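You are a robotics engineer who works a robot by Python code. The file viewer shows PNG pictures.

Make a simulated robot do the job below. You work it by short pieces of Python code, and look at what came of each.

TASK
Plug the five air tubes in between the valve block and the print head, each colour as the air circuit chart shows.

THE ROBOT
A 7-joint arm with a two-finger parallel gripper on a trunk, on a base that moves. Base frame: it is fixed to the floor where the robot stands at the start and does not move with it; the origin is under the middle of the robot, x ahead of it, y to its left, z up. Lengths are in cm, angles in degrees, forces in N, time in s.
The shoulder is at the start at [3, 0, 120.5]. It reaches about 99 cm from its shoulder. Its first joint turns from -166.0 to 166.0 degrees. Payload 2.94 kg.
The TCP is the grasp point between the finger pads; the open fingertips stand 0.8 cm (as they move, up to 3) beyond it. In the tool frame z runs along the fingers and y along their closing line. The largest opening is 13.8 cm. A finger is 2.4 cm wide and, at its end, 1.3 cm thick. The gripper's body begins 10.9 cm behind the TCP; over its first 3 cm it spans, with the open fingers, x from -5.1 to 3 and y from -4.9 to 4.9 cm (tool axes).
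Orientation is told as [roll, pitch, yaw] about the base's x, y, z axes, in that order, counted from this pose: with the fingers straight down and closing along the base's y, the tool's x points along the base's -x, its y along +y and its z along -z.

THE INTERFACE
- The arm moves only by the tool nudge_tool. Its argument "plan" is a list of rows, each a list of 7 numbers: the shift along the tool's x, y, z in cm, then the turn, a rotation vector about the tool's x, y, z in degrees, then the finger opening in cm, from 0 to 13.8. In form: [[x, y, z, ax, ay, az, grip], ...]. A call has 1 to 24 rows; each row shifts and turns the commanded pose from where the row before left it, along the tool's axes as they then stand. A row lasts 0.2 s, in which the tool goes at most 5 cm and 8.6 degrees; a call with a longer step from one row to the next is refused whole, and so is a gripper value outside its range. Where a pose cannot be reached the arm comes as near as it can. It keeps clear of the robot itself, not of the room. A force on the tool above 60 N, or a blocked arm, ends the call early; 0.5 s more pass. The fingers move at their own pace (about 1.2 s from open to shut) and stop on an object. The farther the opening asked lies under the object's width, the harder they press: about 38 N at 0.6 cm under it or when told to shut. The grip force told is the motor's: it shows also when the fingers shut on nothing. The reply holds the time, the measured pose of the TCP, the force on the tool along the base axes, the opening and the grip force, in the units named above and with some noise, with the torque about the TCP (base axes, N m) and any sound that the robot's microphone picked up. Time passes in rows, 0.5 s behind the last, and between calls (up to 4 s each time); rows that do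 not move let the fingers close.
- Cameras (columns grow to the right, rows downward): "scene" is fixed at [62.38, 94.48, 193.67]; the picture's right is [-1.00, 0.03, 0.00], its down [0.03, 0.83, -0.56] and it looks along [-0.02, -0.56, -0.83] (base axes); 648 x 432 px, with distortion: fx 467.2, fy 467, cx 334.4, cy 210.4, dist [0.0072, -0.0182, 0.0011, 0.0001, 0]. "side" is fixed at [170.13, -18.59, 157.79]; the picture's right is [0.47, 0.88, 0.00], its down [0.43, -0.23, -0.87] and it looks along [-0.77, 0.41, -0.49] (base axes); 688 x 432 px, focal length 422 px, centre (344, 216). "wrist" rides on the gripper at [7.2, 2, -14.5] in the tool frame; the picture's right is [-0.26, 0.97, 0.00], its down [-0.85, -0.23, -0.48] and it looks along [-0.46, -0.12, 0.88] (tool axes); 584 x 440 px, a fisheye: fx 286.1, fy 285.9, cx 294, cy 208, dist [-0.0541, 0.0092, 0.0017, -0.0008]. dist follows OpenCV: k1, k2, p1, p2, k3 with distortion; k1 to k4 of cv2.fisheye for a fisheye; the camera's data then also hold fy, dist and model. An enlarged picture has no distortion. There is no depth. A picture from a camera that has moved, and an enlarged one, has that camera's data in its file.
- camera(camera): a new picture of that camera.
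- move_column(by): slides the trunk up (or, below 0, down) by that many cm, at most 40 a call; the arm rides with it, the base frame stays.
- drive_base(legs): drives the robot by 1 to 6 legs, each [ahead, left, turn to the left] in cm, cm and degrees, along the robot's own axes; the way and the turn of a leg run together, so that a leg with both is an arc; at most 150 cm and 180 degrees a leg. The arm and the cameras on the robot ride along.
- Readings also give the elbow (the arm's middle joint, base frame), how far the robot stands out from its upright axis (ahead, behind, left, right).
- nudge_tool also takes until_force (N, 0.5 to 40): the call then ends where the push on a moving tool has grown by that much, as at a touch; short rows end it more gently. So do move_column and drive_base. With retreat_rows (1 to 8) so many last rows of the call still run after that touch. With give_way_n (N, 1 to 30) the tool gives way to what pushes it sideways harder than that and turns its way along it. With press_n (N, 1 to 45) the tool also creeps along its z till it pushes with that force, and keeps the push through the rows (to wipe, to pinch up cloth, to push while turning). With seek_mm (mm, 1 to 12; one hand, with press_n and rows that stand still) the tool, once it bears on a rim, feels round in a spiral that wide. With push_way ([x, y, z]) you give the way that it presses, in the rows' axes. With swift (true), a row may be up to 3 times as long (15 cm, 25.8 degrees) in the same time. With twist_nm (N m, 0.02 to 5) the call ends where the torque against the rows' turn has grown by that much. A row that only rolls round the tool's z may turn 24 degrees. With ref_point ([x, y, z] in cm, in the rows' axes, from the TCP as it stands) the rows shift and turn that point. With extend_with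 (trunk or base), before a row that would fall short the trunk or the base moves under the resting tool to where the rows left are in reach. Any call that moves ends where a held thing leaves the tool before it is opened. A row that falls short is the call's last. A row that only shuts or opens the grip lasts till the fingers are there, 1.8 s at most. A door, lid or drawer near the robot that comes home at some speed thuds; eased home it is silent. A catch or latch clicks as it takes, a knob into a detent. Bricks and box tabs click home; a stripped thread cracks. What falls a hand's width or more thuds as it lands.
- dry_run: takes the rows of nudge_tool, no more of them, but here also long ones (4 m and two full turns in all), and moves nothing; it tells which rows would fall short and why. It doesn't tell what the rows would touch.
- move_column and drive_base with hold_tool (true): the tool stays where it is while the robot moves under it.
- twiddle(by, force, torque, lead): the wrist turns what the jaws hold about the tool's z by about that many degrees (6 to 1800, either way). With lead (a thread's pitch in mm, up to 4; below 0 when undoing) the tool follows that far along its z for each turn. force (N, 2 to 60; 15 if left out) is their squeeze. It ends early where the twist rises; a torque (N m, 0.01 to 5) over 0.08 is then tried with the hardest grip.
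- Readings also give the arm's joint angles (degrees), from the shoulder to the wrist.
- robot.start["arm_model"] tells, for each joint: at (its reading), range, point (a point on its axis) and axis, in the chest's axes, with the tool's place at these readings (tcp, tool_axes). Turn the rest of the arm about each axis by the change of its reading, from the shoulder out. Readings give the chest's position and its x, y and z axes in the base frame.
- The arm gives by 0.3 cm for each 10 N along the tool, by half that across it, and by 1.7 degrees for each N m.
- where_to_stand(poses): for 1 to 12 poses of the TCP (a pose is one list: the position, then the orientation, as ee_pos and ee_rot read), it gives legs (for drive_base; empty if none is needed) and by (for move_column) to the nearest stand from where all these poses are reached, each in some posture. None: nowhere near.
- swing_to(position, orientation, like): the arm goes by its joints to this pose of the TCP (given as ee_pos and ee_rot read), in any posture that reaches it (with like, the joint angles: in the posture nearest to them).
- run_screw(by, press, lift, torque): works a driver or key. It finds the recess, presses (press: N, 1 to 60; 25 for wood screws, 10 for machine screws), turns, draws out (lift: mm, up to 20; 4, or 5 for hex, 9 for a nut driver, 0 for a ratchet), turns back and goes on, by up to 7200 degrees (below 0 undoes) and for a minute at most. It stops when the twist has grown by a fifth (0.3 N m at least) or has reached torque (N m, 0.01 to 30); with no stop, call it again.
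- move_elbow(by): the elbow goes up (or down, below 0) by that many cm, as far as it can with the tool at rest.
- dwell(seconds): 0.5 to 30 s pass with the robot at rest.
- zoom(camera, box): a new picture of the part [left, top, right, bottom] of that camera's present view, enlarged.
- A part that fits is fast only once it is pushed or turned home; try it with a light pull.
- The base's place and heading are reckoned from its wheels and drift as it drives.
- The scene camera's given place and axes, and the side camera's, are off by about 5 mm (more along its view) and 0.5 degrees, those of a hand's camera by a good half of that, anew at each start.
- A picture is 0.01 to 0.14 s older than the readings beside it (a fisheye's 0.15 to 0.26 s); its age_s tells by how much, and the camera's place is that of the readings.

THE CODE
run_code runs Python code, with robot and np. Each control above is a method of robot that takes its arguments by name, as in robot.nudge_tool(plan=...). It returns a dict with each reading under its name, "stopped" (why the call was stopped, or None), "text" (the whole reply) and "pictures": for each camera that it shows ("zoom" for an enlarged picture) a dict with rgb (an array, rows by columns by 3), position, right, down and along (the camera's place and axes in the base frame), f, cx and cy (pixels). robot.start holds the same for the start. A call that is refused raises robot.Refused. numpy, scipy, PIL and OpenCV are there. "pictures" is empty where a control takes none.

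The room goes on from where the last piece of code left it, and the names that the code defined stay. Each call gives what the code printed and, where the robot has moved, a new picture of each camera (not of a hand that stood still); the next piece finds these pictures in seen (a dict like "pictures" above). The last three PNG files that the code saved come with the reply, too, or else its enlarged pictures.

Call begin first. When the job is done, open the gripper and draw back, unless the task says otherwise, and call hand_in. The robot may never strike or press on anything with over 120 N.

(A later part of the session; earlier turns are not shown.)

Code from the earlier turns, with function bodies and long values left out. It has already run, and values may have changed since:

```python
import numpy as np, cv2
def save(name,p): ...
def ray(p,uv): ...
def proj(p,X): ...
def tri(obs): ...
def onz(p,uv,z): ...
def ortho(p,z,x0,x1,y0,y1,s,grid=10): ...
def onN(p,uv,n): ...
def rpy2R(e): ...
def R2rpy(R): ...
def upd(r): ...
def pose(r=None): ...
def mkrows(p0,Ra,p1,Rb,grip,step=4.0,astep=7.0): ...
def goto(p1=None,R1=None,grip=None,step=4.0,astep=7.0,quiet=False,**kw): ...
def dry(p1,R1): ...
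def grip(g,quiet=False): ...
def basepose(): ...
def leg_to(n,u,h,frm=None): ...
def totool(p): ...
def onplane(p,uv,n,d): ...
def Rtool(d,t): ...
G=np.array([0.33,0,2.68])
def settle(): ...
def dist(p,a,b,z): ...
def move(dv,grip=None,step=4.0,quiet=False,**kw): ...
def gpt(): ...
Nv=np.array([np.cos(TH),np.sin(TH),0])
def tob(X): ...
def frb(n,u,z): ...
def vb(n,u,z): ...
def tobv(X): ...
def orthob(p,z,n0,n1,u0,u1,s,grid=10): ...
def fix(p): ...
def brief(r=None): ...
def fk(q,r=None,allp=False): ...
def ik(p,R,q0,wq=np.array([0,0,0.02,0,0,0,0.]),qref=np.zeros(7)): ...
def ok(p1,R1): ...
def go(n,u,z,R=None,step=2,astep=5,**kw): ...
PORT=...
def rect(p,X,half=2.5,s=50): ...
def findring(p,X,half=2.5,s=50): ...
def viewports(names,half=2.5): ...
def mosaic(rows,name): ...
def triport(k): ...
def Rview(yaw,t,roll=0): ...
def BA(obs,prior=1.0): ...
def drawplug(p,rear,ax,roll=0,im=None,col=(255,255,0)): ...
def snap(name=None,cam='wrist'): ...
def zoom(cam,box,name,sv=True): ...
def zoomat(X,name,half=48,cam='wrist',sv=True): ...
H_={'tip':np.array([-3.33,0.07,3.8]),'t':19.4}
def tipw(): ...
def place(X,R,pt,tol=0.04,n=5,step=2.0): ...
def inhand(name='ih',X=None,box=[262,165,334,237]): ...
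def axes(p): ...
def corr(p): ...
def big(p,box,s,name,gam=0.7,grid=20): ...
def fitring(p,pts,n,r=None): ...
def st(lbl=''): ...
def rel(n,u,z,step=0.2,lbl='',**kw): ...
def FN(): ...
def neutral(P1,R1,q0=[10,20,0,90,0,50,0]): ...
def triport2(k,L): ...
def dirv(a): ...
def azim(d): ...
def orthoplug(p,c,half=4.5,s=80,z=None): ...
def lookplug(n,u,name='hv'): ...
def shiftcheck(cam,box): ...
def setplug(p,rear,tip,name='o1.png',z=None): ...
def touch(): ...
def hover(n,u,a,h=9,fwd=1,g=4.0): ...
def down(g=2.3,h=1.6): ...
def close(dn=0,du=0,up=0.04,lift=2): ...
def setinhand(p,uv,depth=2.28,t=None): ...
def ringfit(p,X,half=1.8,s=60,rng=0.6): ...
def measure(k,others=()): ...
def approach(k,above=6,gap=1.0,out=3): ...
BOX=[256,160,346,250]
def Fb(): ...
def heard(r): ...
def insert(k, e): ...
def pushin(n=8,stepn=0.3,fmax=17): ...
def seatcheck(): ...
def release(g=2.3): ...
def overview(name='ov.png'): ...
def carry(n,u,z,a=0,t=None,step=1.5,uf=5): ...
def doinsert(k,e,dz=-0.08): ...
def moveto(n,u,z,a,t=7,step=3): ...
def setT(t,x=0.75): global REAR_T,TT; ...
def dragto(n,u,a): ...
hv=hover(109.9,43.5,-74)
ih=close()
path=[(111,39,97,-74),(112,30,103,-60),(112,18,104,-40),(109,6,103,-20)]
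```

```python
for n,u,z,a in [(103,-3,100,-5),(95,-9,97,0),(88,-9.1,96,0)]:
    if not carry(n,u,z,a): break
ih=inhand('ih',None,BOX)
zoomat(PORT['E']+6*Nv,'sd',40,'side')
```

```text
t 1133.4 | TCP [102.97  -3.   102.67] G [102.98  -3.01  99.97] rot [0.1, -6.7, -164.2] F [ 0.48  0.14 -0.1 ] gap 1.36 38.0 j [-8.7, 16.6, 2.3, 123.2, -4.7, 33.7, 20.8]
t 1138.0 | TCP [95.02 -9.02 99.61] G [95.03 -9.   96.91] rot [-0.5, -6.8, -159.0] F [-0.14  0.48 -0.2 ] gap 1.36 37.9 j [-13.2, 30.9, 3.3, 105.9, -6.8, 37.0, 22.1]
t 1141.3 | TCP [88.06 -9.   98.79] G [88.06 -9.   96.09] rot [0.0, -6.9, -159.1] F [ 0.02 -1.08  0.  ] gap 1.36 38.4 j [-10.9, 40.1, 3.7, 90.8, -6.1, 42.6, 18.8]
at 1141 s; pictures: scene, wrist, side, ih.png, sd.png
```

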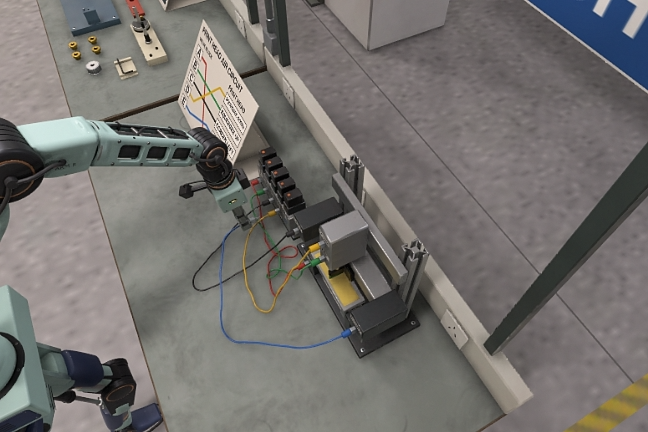

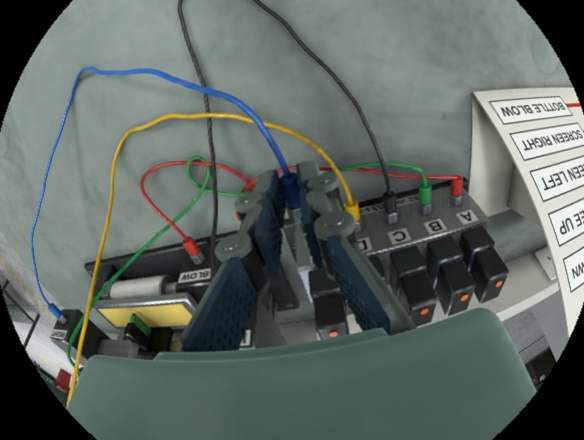

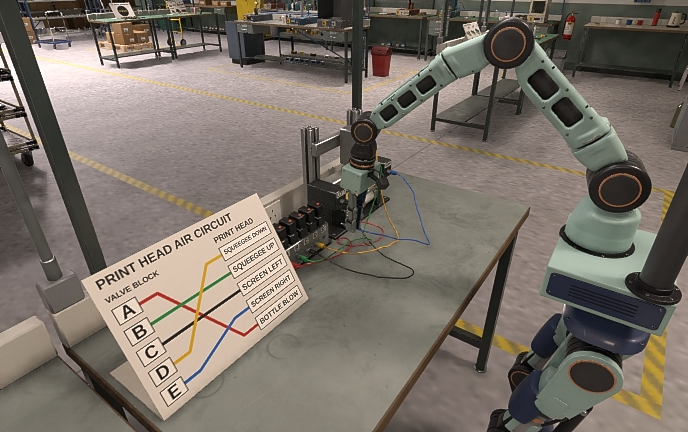

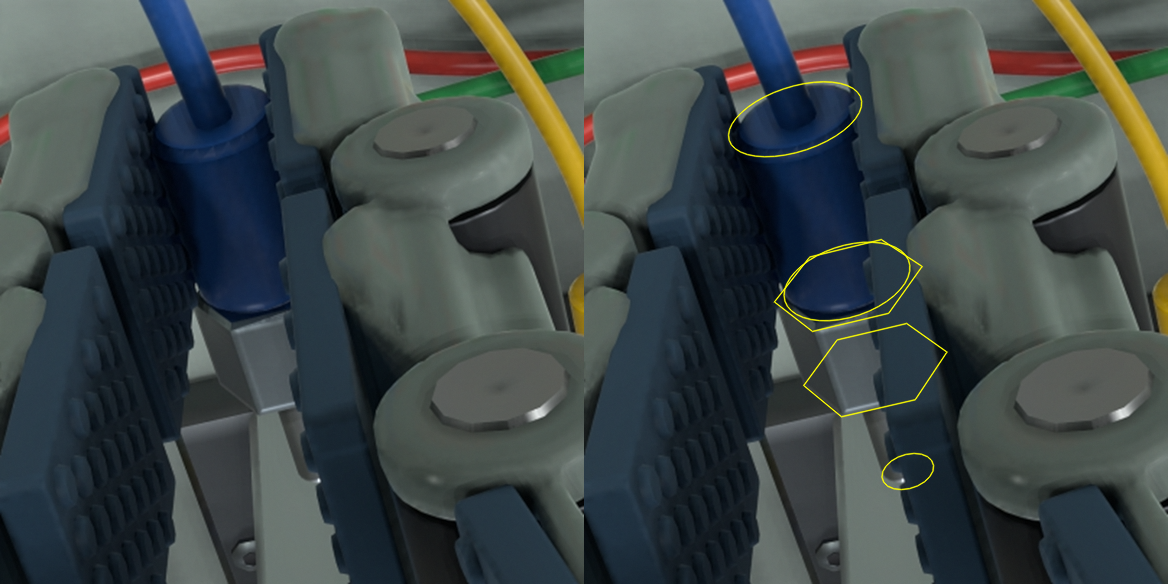

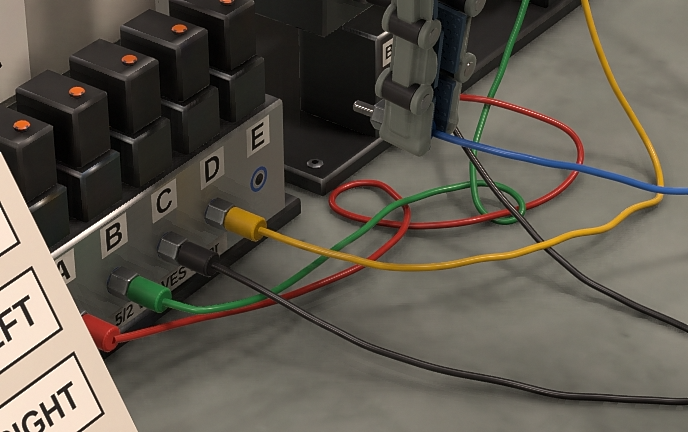

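```python
print(approach('E',above=6,out=2))
m=measure('E')
ih=inhand('ih',PORT['E'],BOX)
zoomat(PORT['E']+3*Nv,'sd',26,'side')
```

```text
placed [78.05 -9.06 89.59] err [-0.03  0.07 -0.01] ang [ 0.2  -0.3   0.08] F [0.05 0.28 0.27] j [-10.3, 54.4, 3.2, 75.7, -6.1, 43.8, 17.2]
True
E ring off [-0.   -0.02 -0.08] score 7.0 -> need [-0.94 -0.03 -0.07]
at 1147 s; pictures: scene, wrist, side, ring.png, ih.png, sd.png
```

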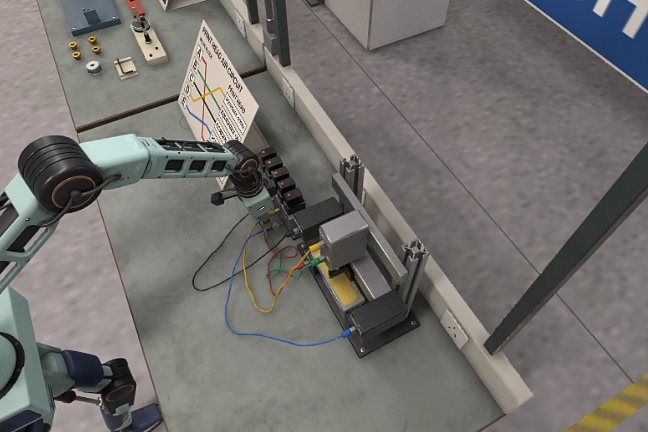

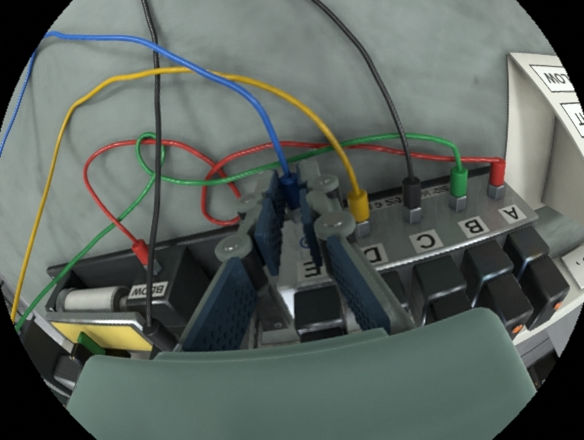

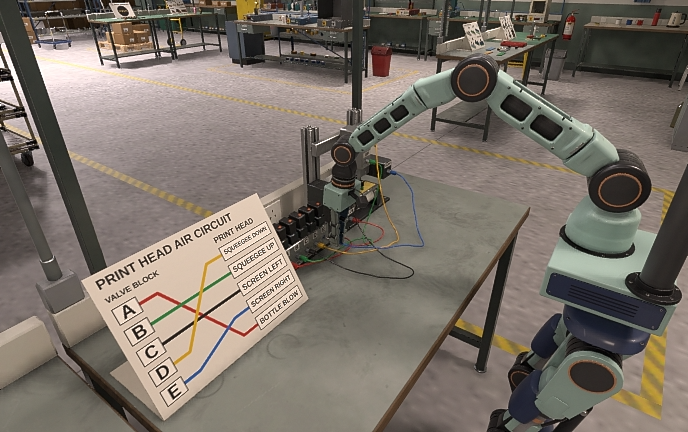

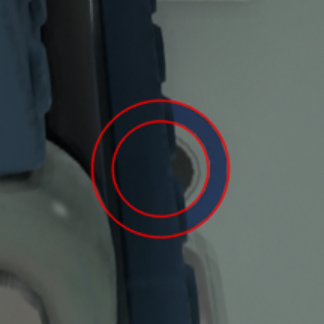

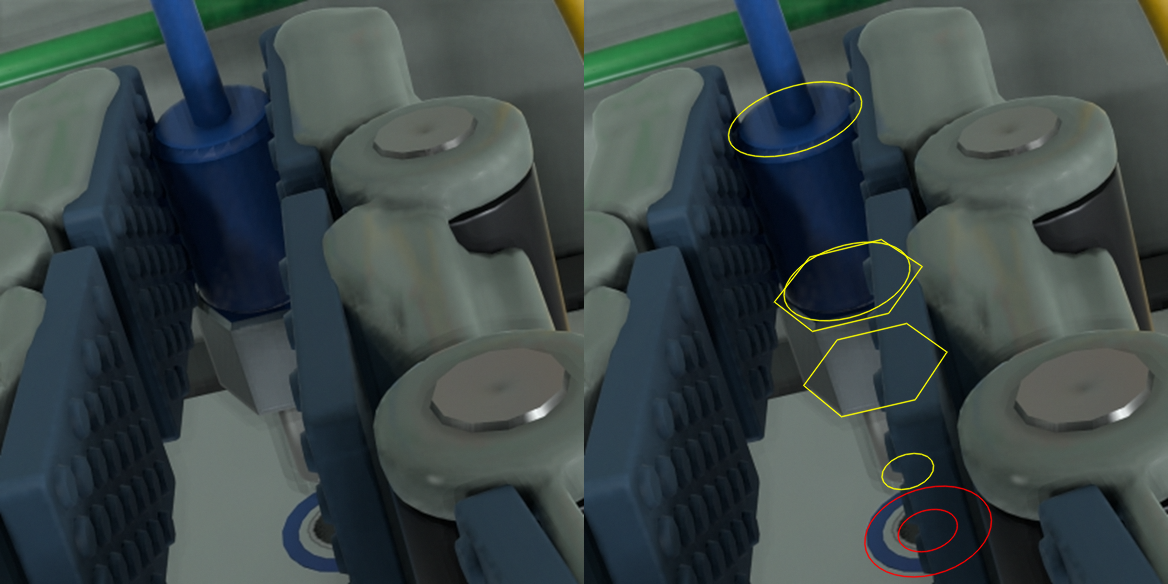

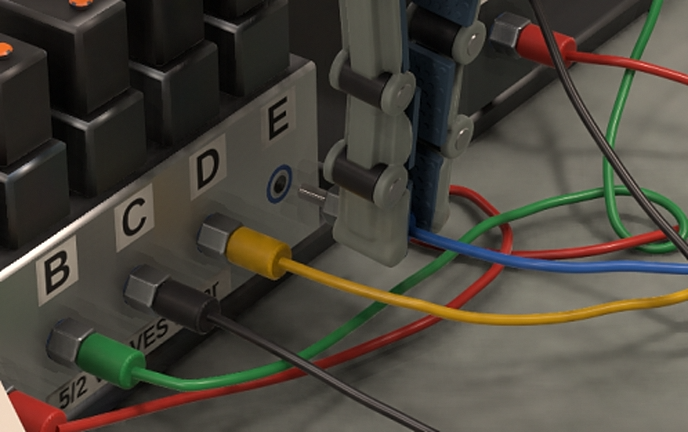

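```python
okk=doinsert('E',m[0][0],dz=-0.04);print(okk)
zoomat(PORT['E']+3*Nv,'sd',26,'side')
```

```text
line tip [77.46 -9.16 89.54] F [ 0.03 -0.76 -0.5 ] M [-0.01  0.01 -0.03] gap 1.36 38.4 rot [-0.2, -6.6, -159.0]
   tip [77.41 -9.1  89.46] F [ 0.27  0.11 -0.19] M [ 0.03  0.01 -0.02] gap 1.36 38.0 rot [-0.2, -6.5, -159.0]
enter tip [76.66 -9.17 89.56] F [ 1.78  0.18 -0.2 ] M [ 0.02 -0.08 -0.04] gap 1.36 37.7 rot [-0.2, -6.3, -159.0]
   tip [76.65 -9.16 89.56] F [2.   0.71 0.07] M [ 0.03 -0.07 -0.04] gap 1.36 38.0 rot [-0.2, -6.3, -159.1]
depth 0.3
push tip [76.47 -9.12 89.53] F [ 3.08  0.22 -0.8 ] M [-0.01 -0.09 -0.01] gap 1.36 37.5 rot [-0.2, -6.3, -159.0]
     tip [76.47 -9.11 89.53] F [ 2.9   0.22 -0.75] M [ 0.03 -0.06  0.  ] gap 1.36 37.3 rot [-0.2, -6.3, -159.0]
push tip [76.34 -9.09 89.47] F [5.15 0.6  2.3 ] M [ 0.03 -0.02 -0.02] gap 1.36 37.7 rot [-0.2, -6.3, -158.9]
     tip [76.34 -9.1  89.47] F [5.22 0.86 2.39] M [-0.01 -0.02 -0.03] gap 1.36 38.1 rot [-0.2, -6.3, -158.9]
push tip [76.07 -9.02 89.62] F [ 6.71 -0.1   0.5 ] M [-0.   -0.15  0.04] gap 1.36 37.4 rot [-0.1, -6.0, -158.9]
     tip [76.07 -9.02 89.62] F [ 7.68 -0.03  1.49] M [ 0.04 -0.12  0.04] gap 1.36 38.0 rot [-0.1, -6.0, -158.9]
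push tip [76.05 -9.04 89.56] F [10.72  1.15  1.2 ] M [ 0.01 -0.21 -0.01] gap 1.36 38.1 rot [-0.2, -5.6, -159.0]
     tip [76.04 -9.03 89.57] F [11.27  0.03  1.61] M [ 0.03 -0.23  0.01] gap 1.36 37.7 rot [-0.2, -5.7, -159.1]
push tip [75.65 -8.98 89.65] F [ 8.02  1.11 -1.8 ] M [ 0.01 -0.28 -0.04] gap 1.36 38.4 rot [-0.3, -5.6, -158.9]
    ['heard: snap']
     tip [75.63 -8.98 89.65] F [ 8.85  0.22 -1.88] M [-0.01 -0.28  0.02] gap 1.36 37.5 rot [-0.3, -5.6, -158.9]
snap True depth 1.33
bottom tip [75.63 -8.98 89.64] F [13.71  0.87  0.1 ] M [-0.03 -0.25 -0.03] gap 1.36 37.9 rot [-0.3, -5.5, -159.0]
     tip [75.63 -8.98 89.64] F [13.88  1.04  0.61] M [ 0.01 -0.22 -0.03] gap 1.36 37.7 rot [-0.4, -5.5, -159.0]
pull tip [75.62 -9.   89.65] F [ 3.16  0.72 -3.8 ] M [-0.03 -0.17  0.01] gap 1.36 38.2 rot [-0.2, -6.0, -158.8]
     tip [75.62 -9.   89.65] F [ 3.76 -0.58 -3.38] M [-0.01 -0.2  -0.02] gap 1.36 37.2 rot [-0.2, -6.0, -158.8]
pull tip [75.55 -9.06 89.5 ] F [-4.95 -1.75 -5.9 ] M [-0.03 -0.1   0.09] gap 1.36 37.7 rot [-0.1, -6.4, -159.0]
     tip [75.55 -9.06 89.5 ] F [-5.04 -2.05 -6.11] M [-0.02 -0.11  0.07] gap 1.36 37.9 rot [-0.1, -6.4, -159.0]
held: True moved -0.07
unload tip [75.55 -9.06 89.51] F [-0.45 -2.29 -2.6 ] M [-0.07 -0.04  0.09] gap 1.36 37.5 rot [-0.1, -6.4, -159.0]
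True
at 1166 s; pictures: scene, wrist, side, sd.png
```

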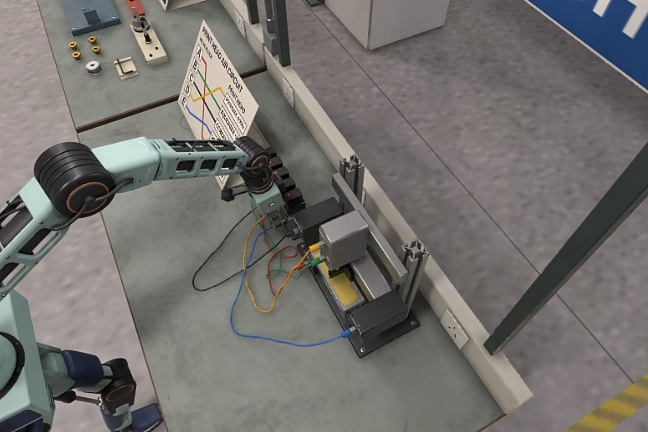

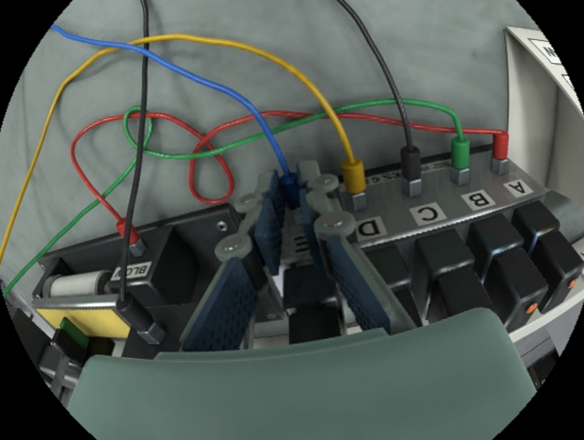

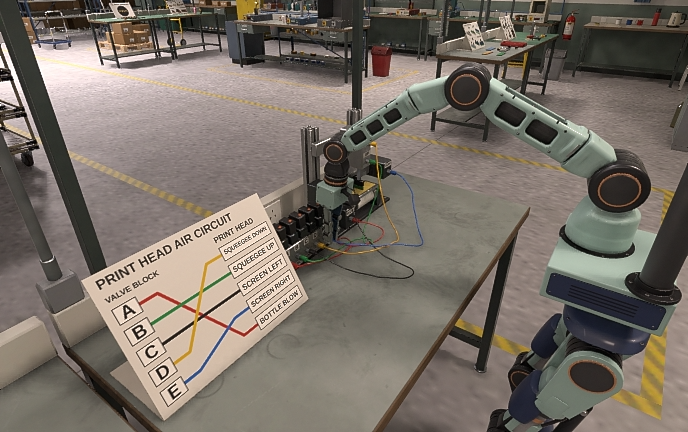

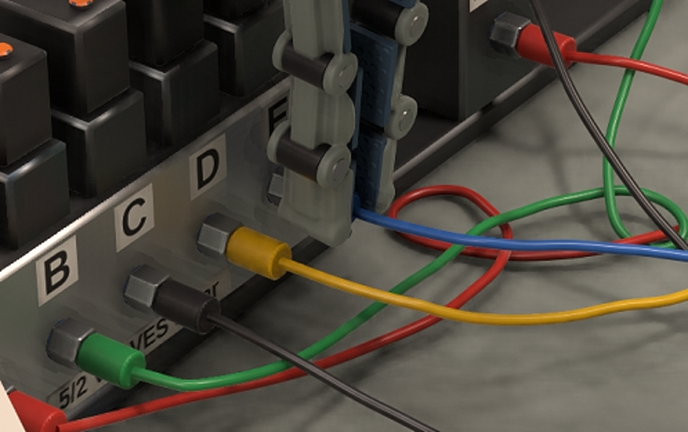

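```python
release(2.1)
rel(3,0,7,step=1.5,until_force=5)
moveto(100,-9,106,0)
zoomat(PORT['C']+3*Nv,'sd',34,'side')
```

```text
open tip [75.59 -9.17 89.7 ] F [ 0.18 -0.05 -0.24] M [ 0.03  0.03 -0.01] gap 2.14 0.0 rot [-0.2, -6.6, -159.2]
up tip [76.16 -9.09 93.17] F [ 0.17 -0.39 -1.1 ] M [-0.04  0.01  0.02] gap 2.14 0.1 rot [-0.2, -6.6, -159.2]
 tip [ 79.28  -9.02 100.15] F [0.07 0.19 0.2 ] M [ 0.02  0.   -0.02] gap 2.14 0.0 rot [-0.2, -6.6, -159.2]
t 1173.6 | TCP [100.06  -8.93 108.56] G [100.05  -8.94 105.86] rot [0.2, -7.2, -159.1] F [-0.43  0.27  0.2 ] gap 2.14 0.1 j [-13.6, 15.8, 4.3, 112.2, -4.7, 45.3, 21.9]
at 1174 s; pictures: scene, wrist, side, sd.png
```

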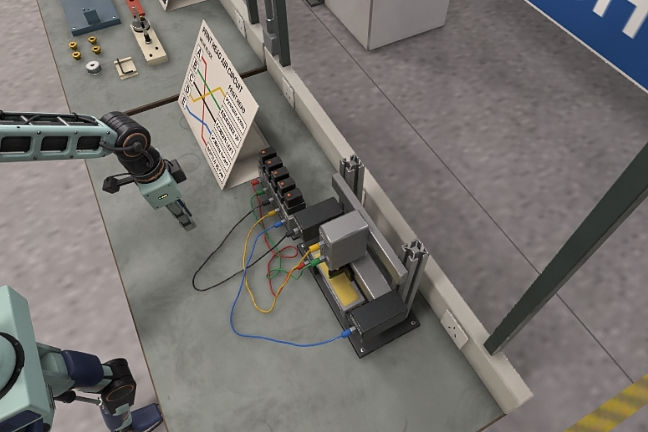

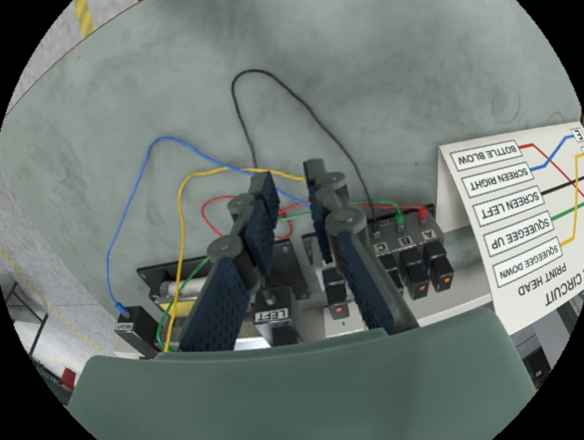

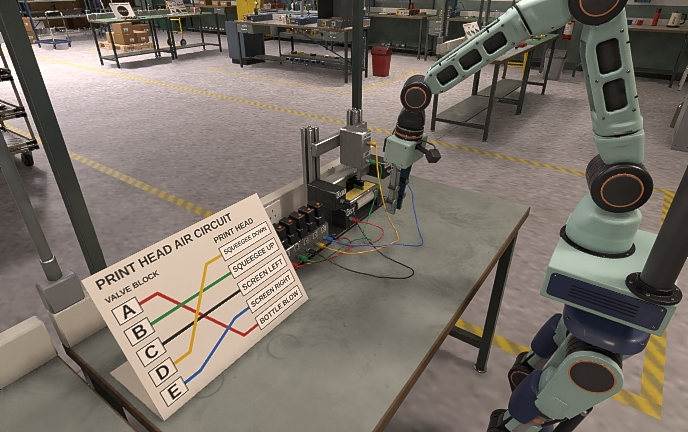

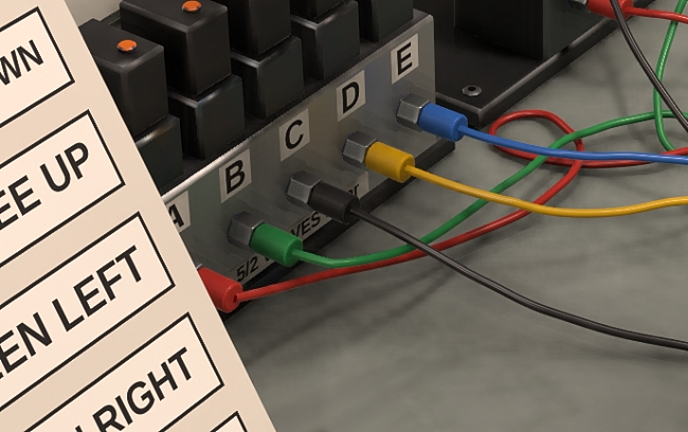

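```python
print({k:tob(v).round(1).tolist() for k,v in PORT.items()})
R1=Rtool(dirv(0),25);P1=frb(106,12,112)-R1@G
print(ok(P1,R1))
if ok(P1,R1): goto(P1,R1,grip=13,step=3,astep=6)
settle()
zoom('side',[70,170,330,432],'chart')
zoom('side',[300,115,460,240],'head')
print(shiftcheck('side',(110,250,280,390)))
```

```text
{'RIGHT': [77.3, 27.9, 97.8], 'UP': [77.3, 13.8, 106.6], 'DOWN': [77.3, 13.8, 112.6], 'LEFT': [77.2, -0.2, 97.8], 'BLOW': [77.2, 4.8, 89.3], 'A': [77.1, -25.1, 89.6], 'B': [77.1, -21.1, 89.6], 'C': [77.1, -17.1, 89.6], 'D': [77.1, -13.1, 89.6], 'E': [77.1, -9.1, 89.6]}
True
t 1176.2 | TCP [106.75  11.99 114.89] G [105.92  11.98 112.32] rot [0.3, -24.9, -159.3] F [ 0.64 -0.57 -0.1 ] gap 13.0 0.0 j [-13.9, -13.0, -27.3, 136.3, -0.5, 31.1, -12.4]
[0.08 0.02]
at 1177 s; pictures: scene, wrist, side, chart.png, head.png
```

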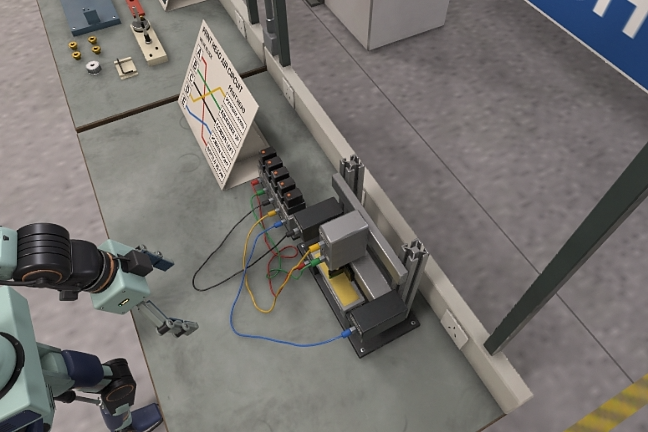

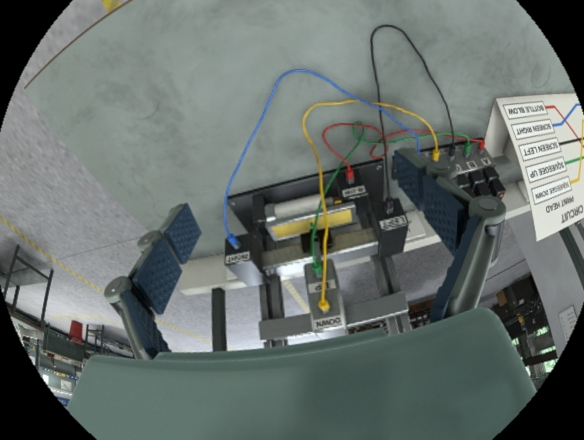

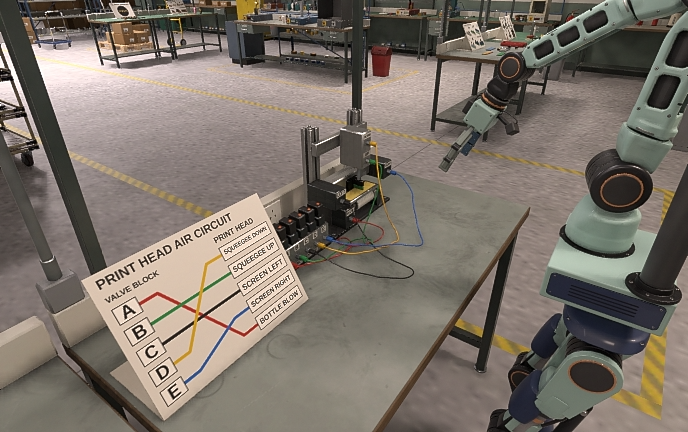

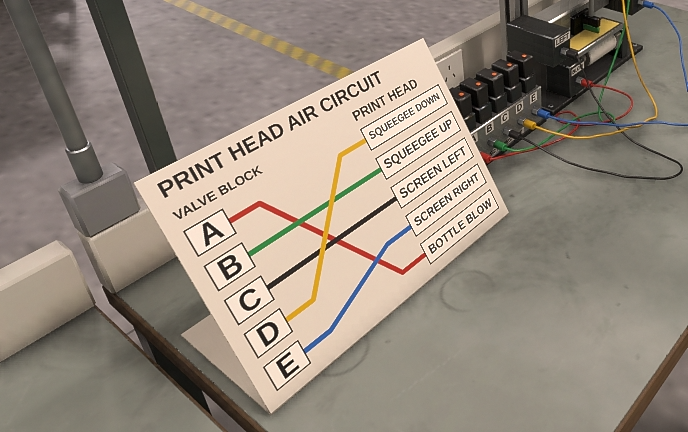

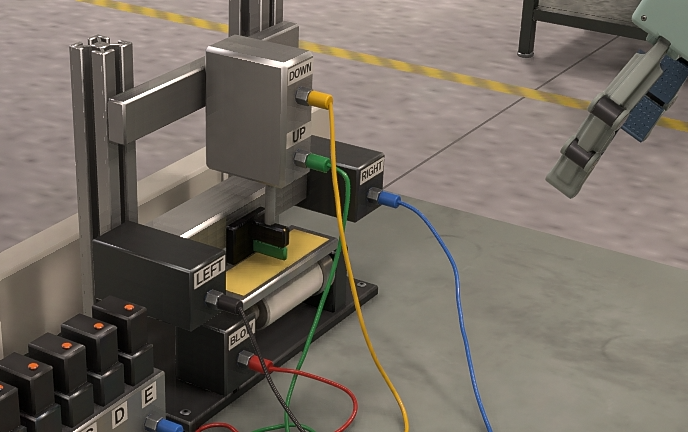

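```python
r=robot.dwell(seconds=5);print(r['text'][:400])
zoomat(PORT['C']+2*Nv,'va',34,'scene')
p=zoomat(PORT['B']+2*Nv,'vb',42,'wrist',sv=False);save('vb.png',np.ascontiguousarray(p['rgb'][::-1,::-1]))
```

```text
time: 1181.7
ee_pos: [88.31, 54.27, 114.88]
ee_rot: [0.0, -24.9, -159.3]
wrist_force: [-0.3, 0.3, 0.0]
mean force: [-0.13, 0.04, 0.02]
torque: [0.03, 0.0, 0.03]
finger_gap: 13.0
gripper_force: 0.0
joint angles: [-13.7, -12.9, -26.9, 136.2, -0.9, 31.1, -11.9]
elbow: [129.2, 64.87, 156.64]
trunk travel left (down, up): [-42.7, 2.7]
robot x, y, heading: [128.54, 61.66, -158.2]
stands out: [42.0, 28.3
at 1182 s; pictures: scene, wrist, side, va.png, vb.png
```

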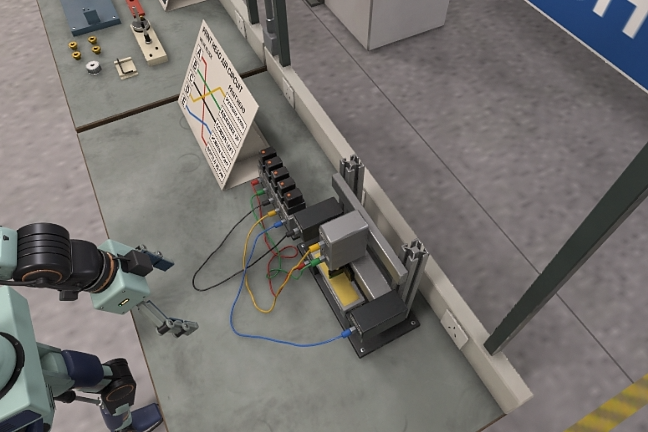

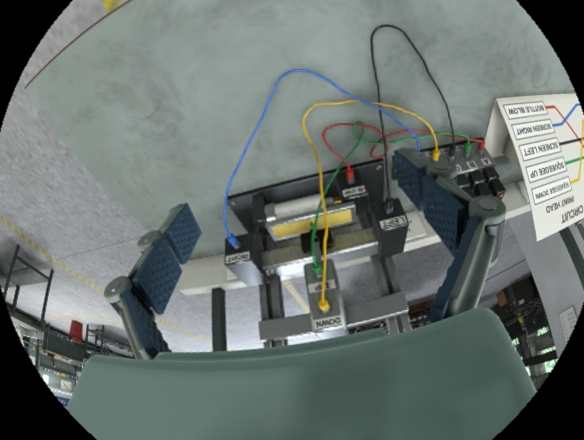

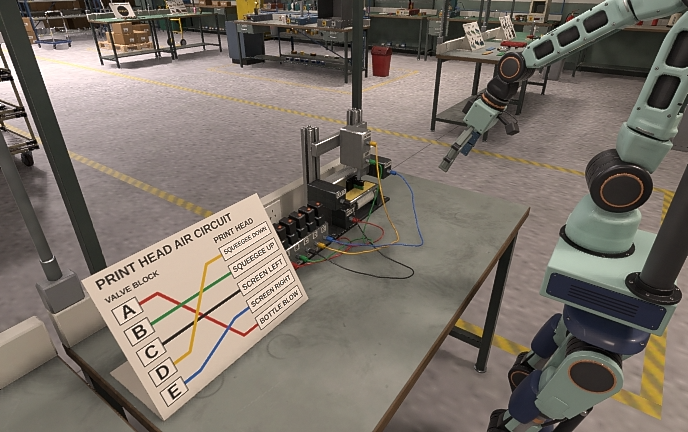

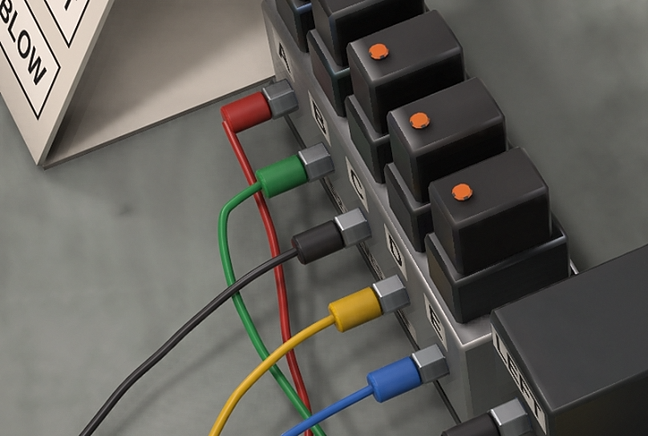

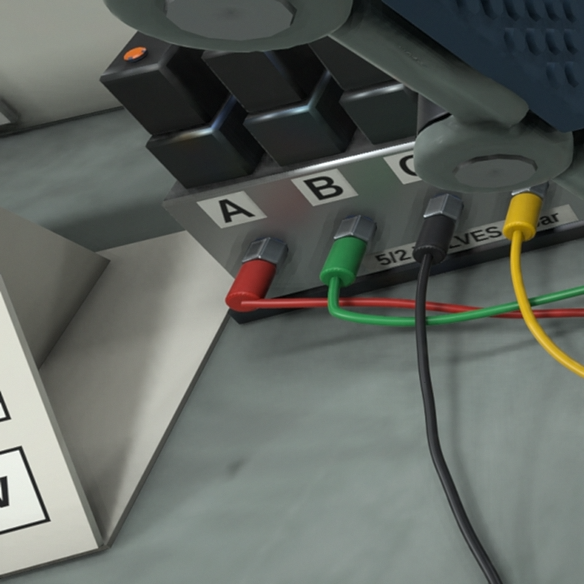

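Request:
hand_in()

```text
Handed in.
```

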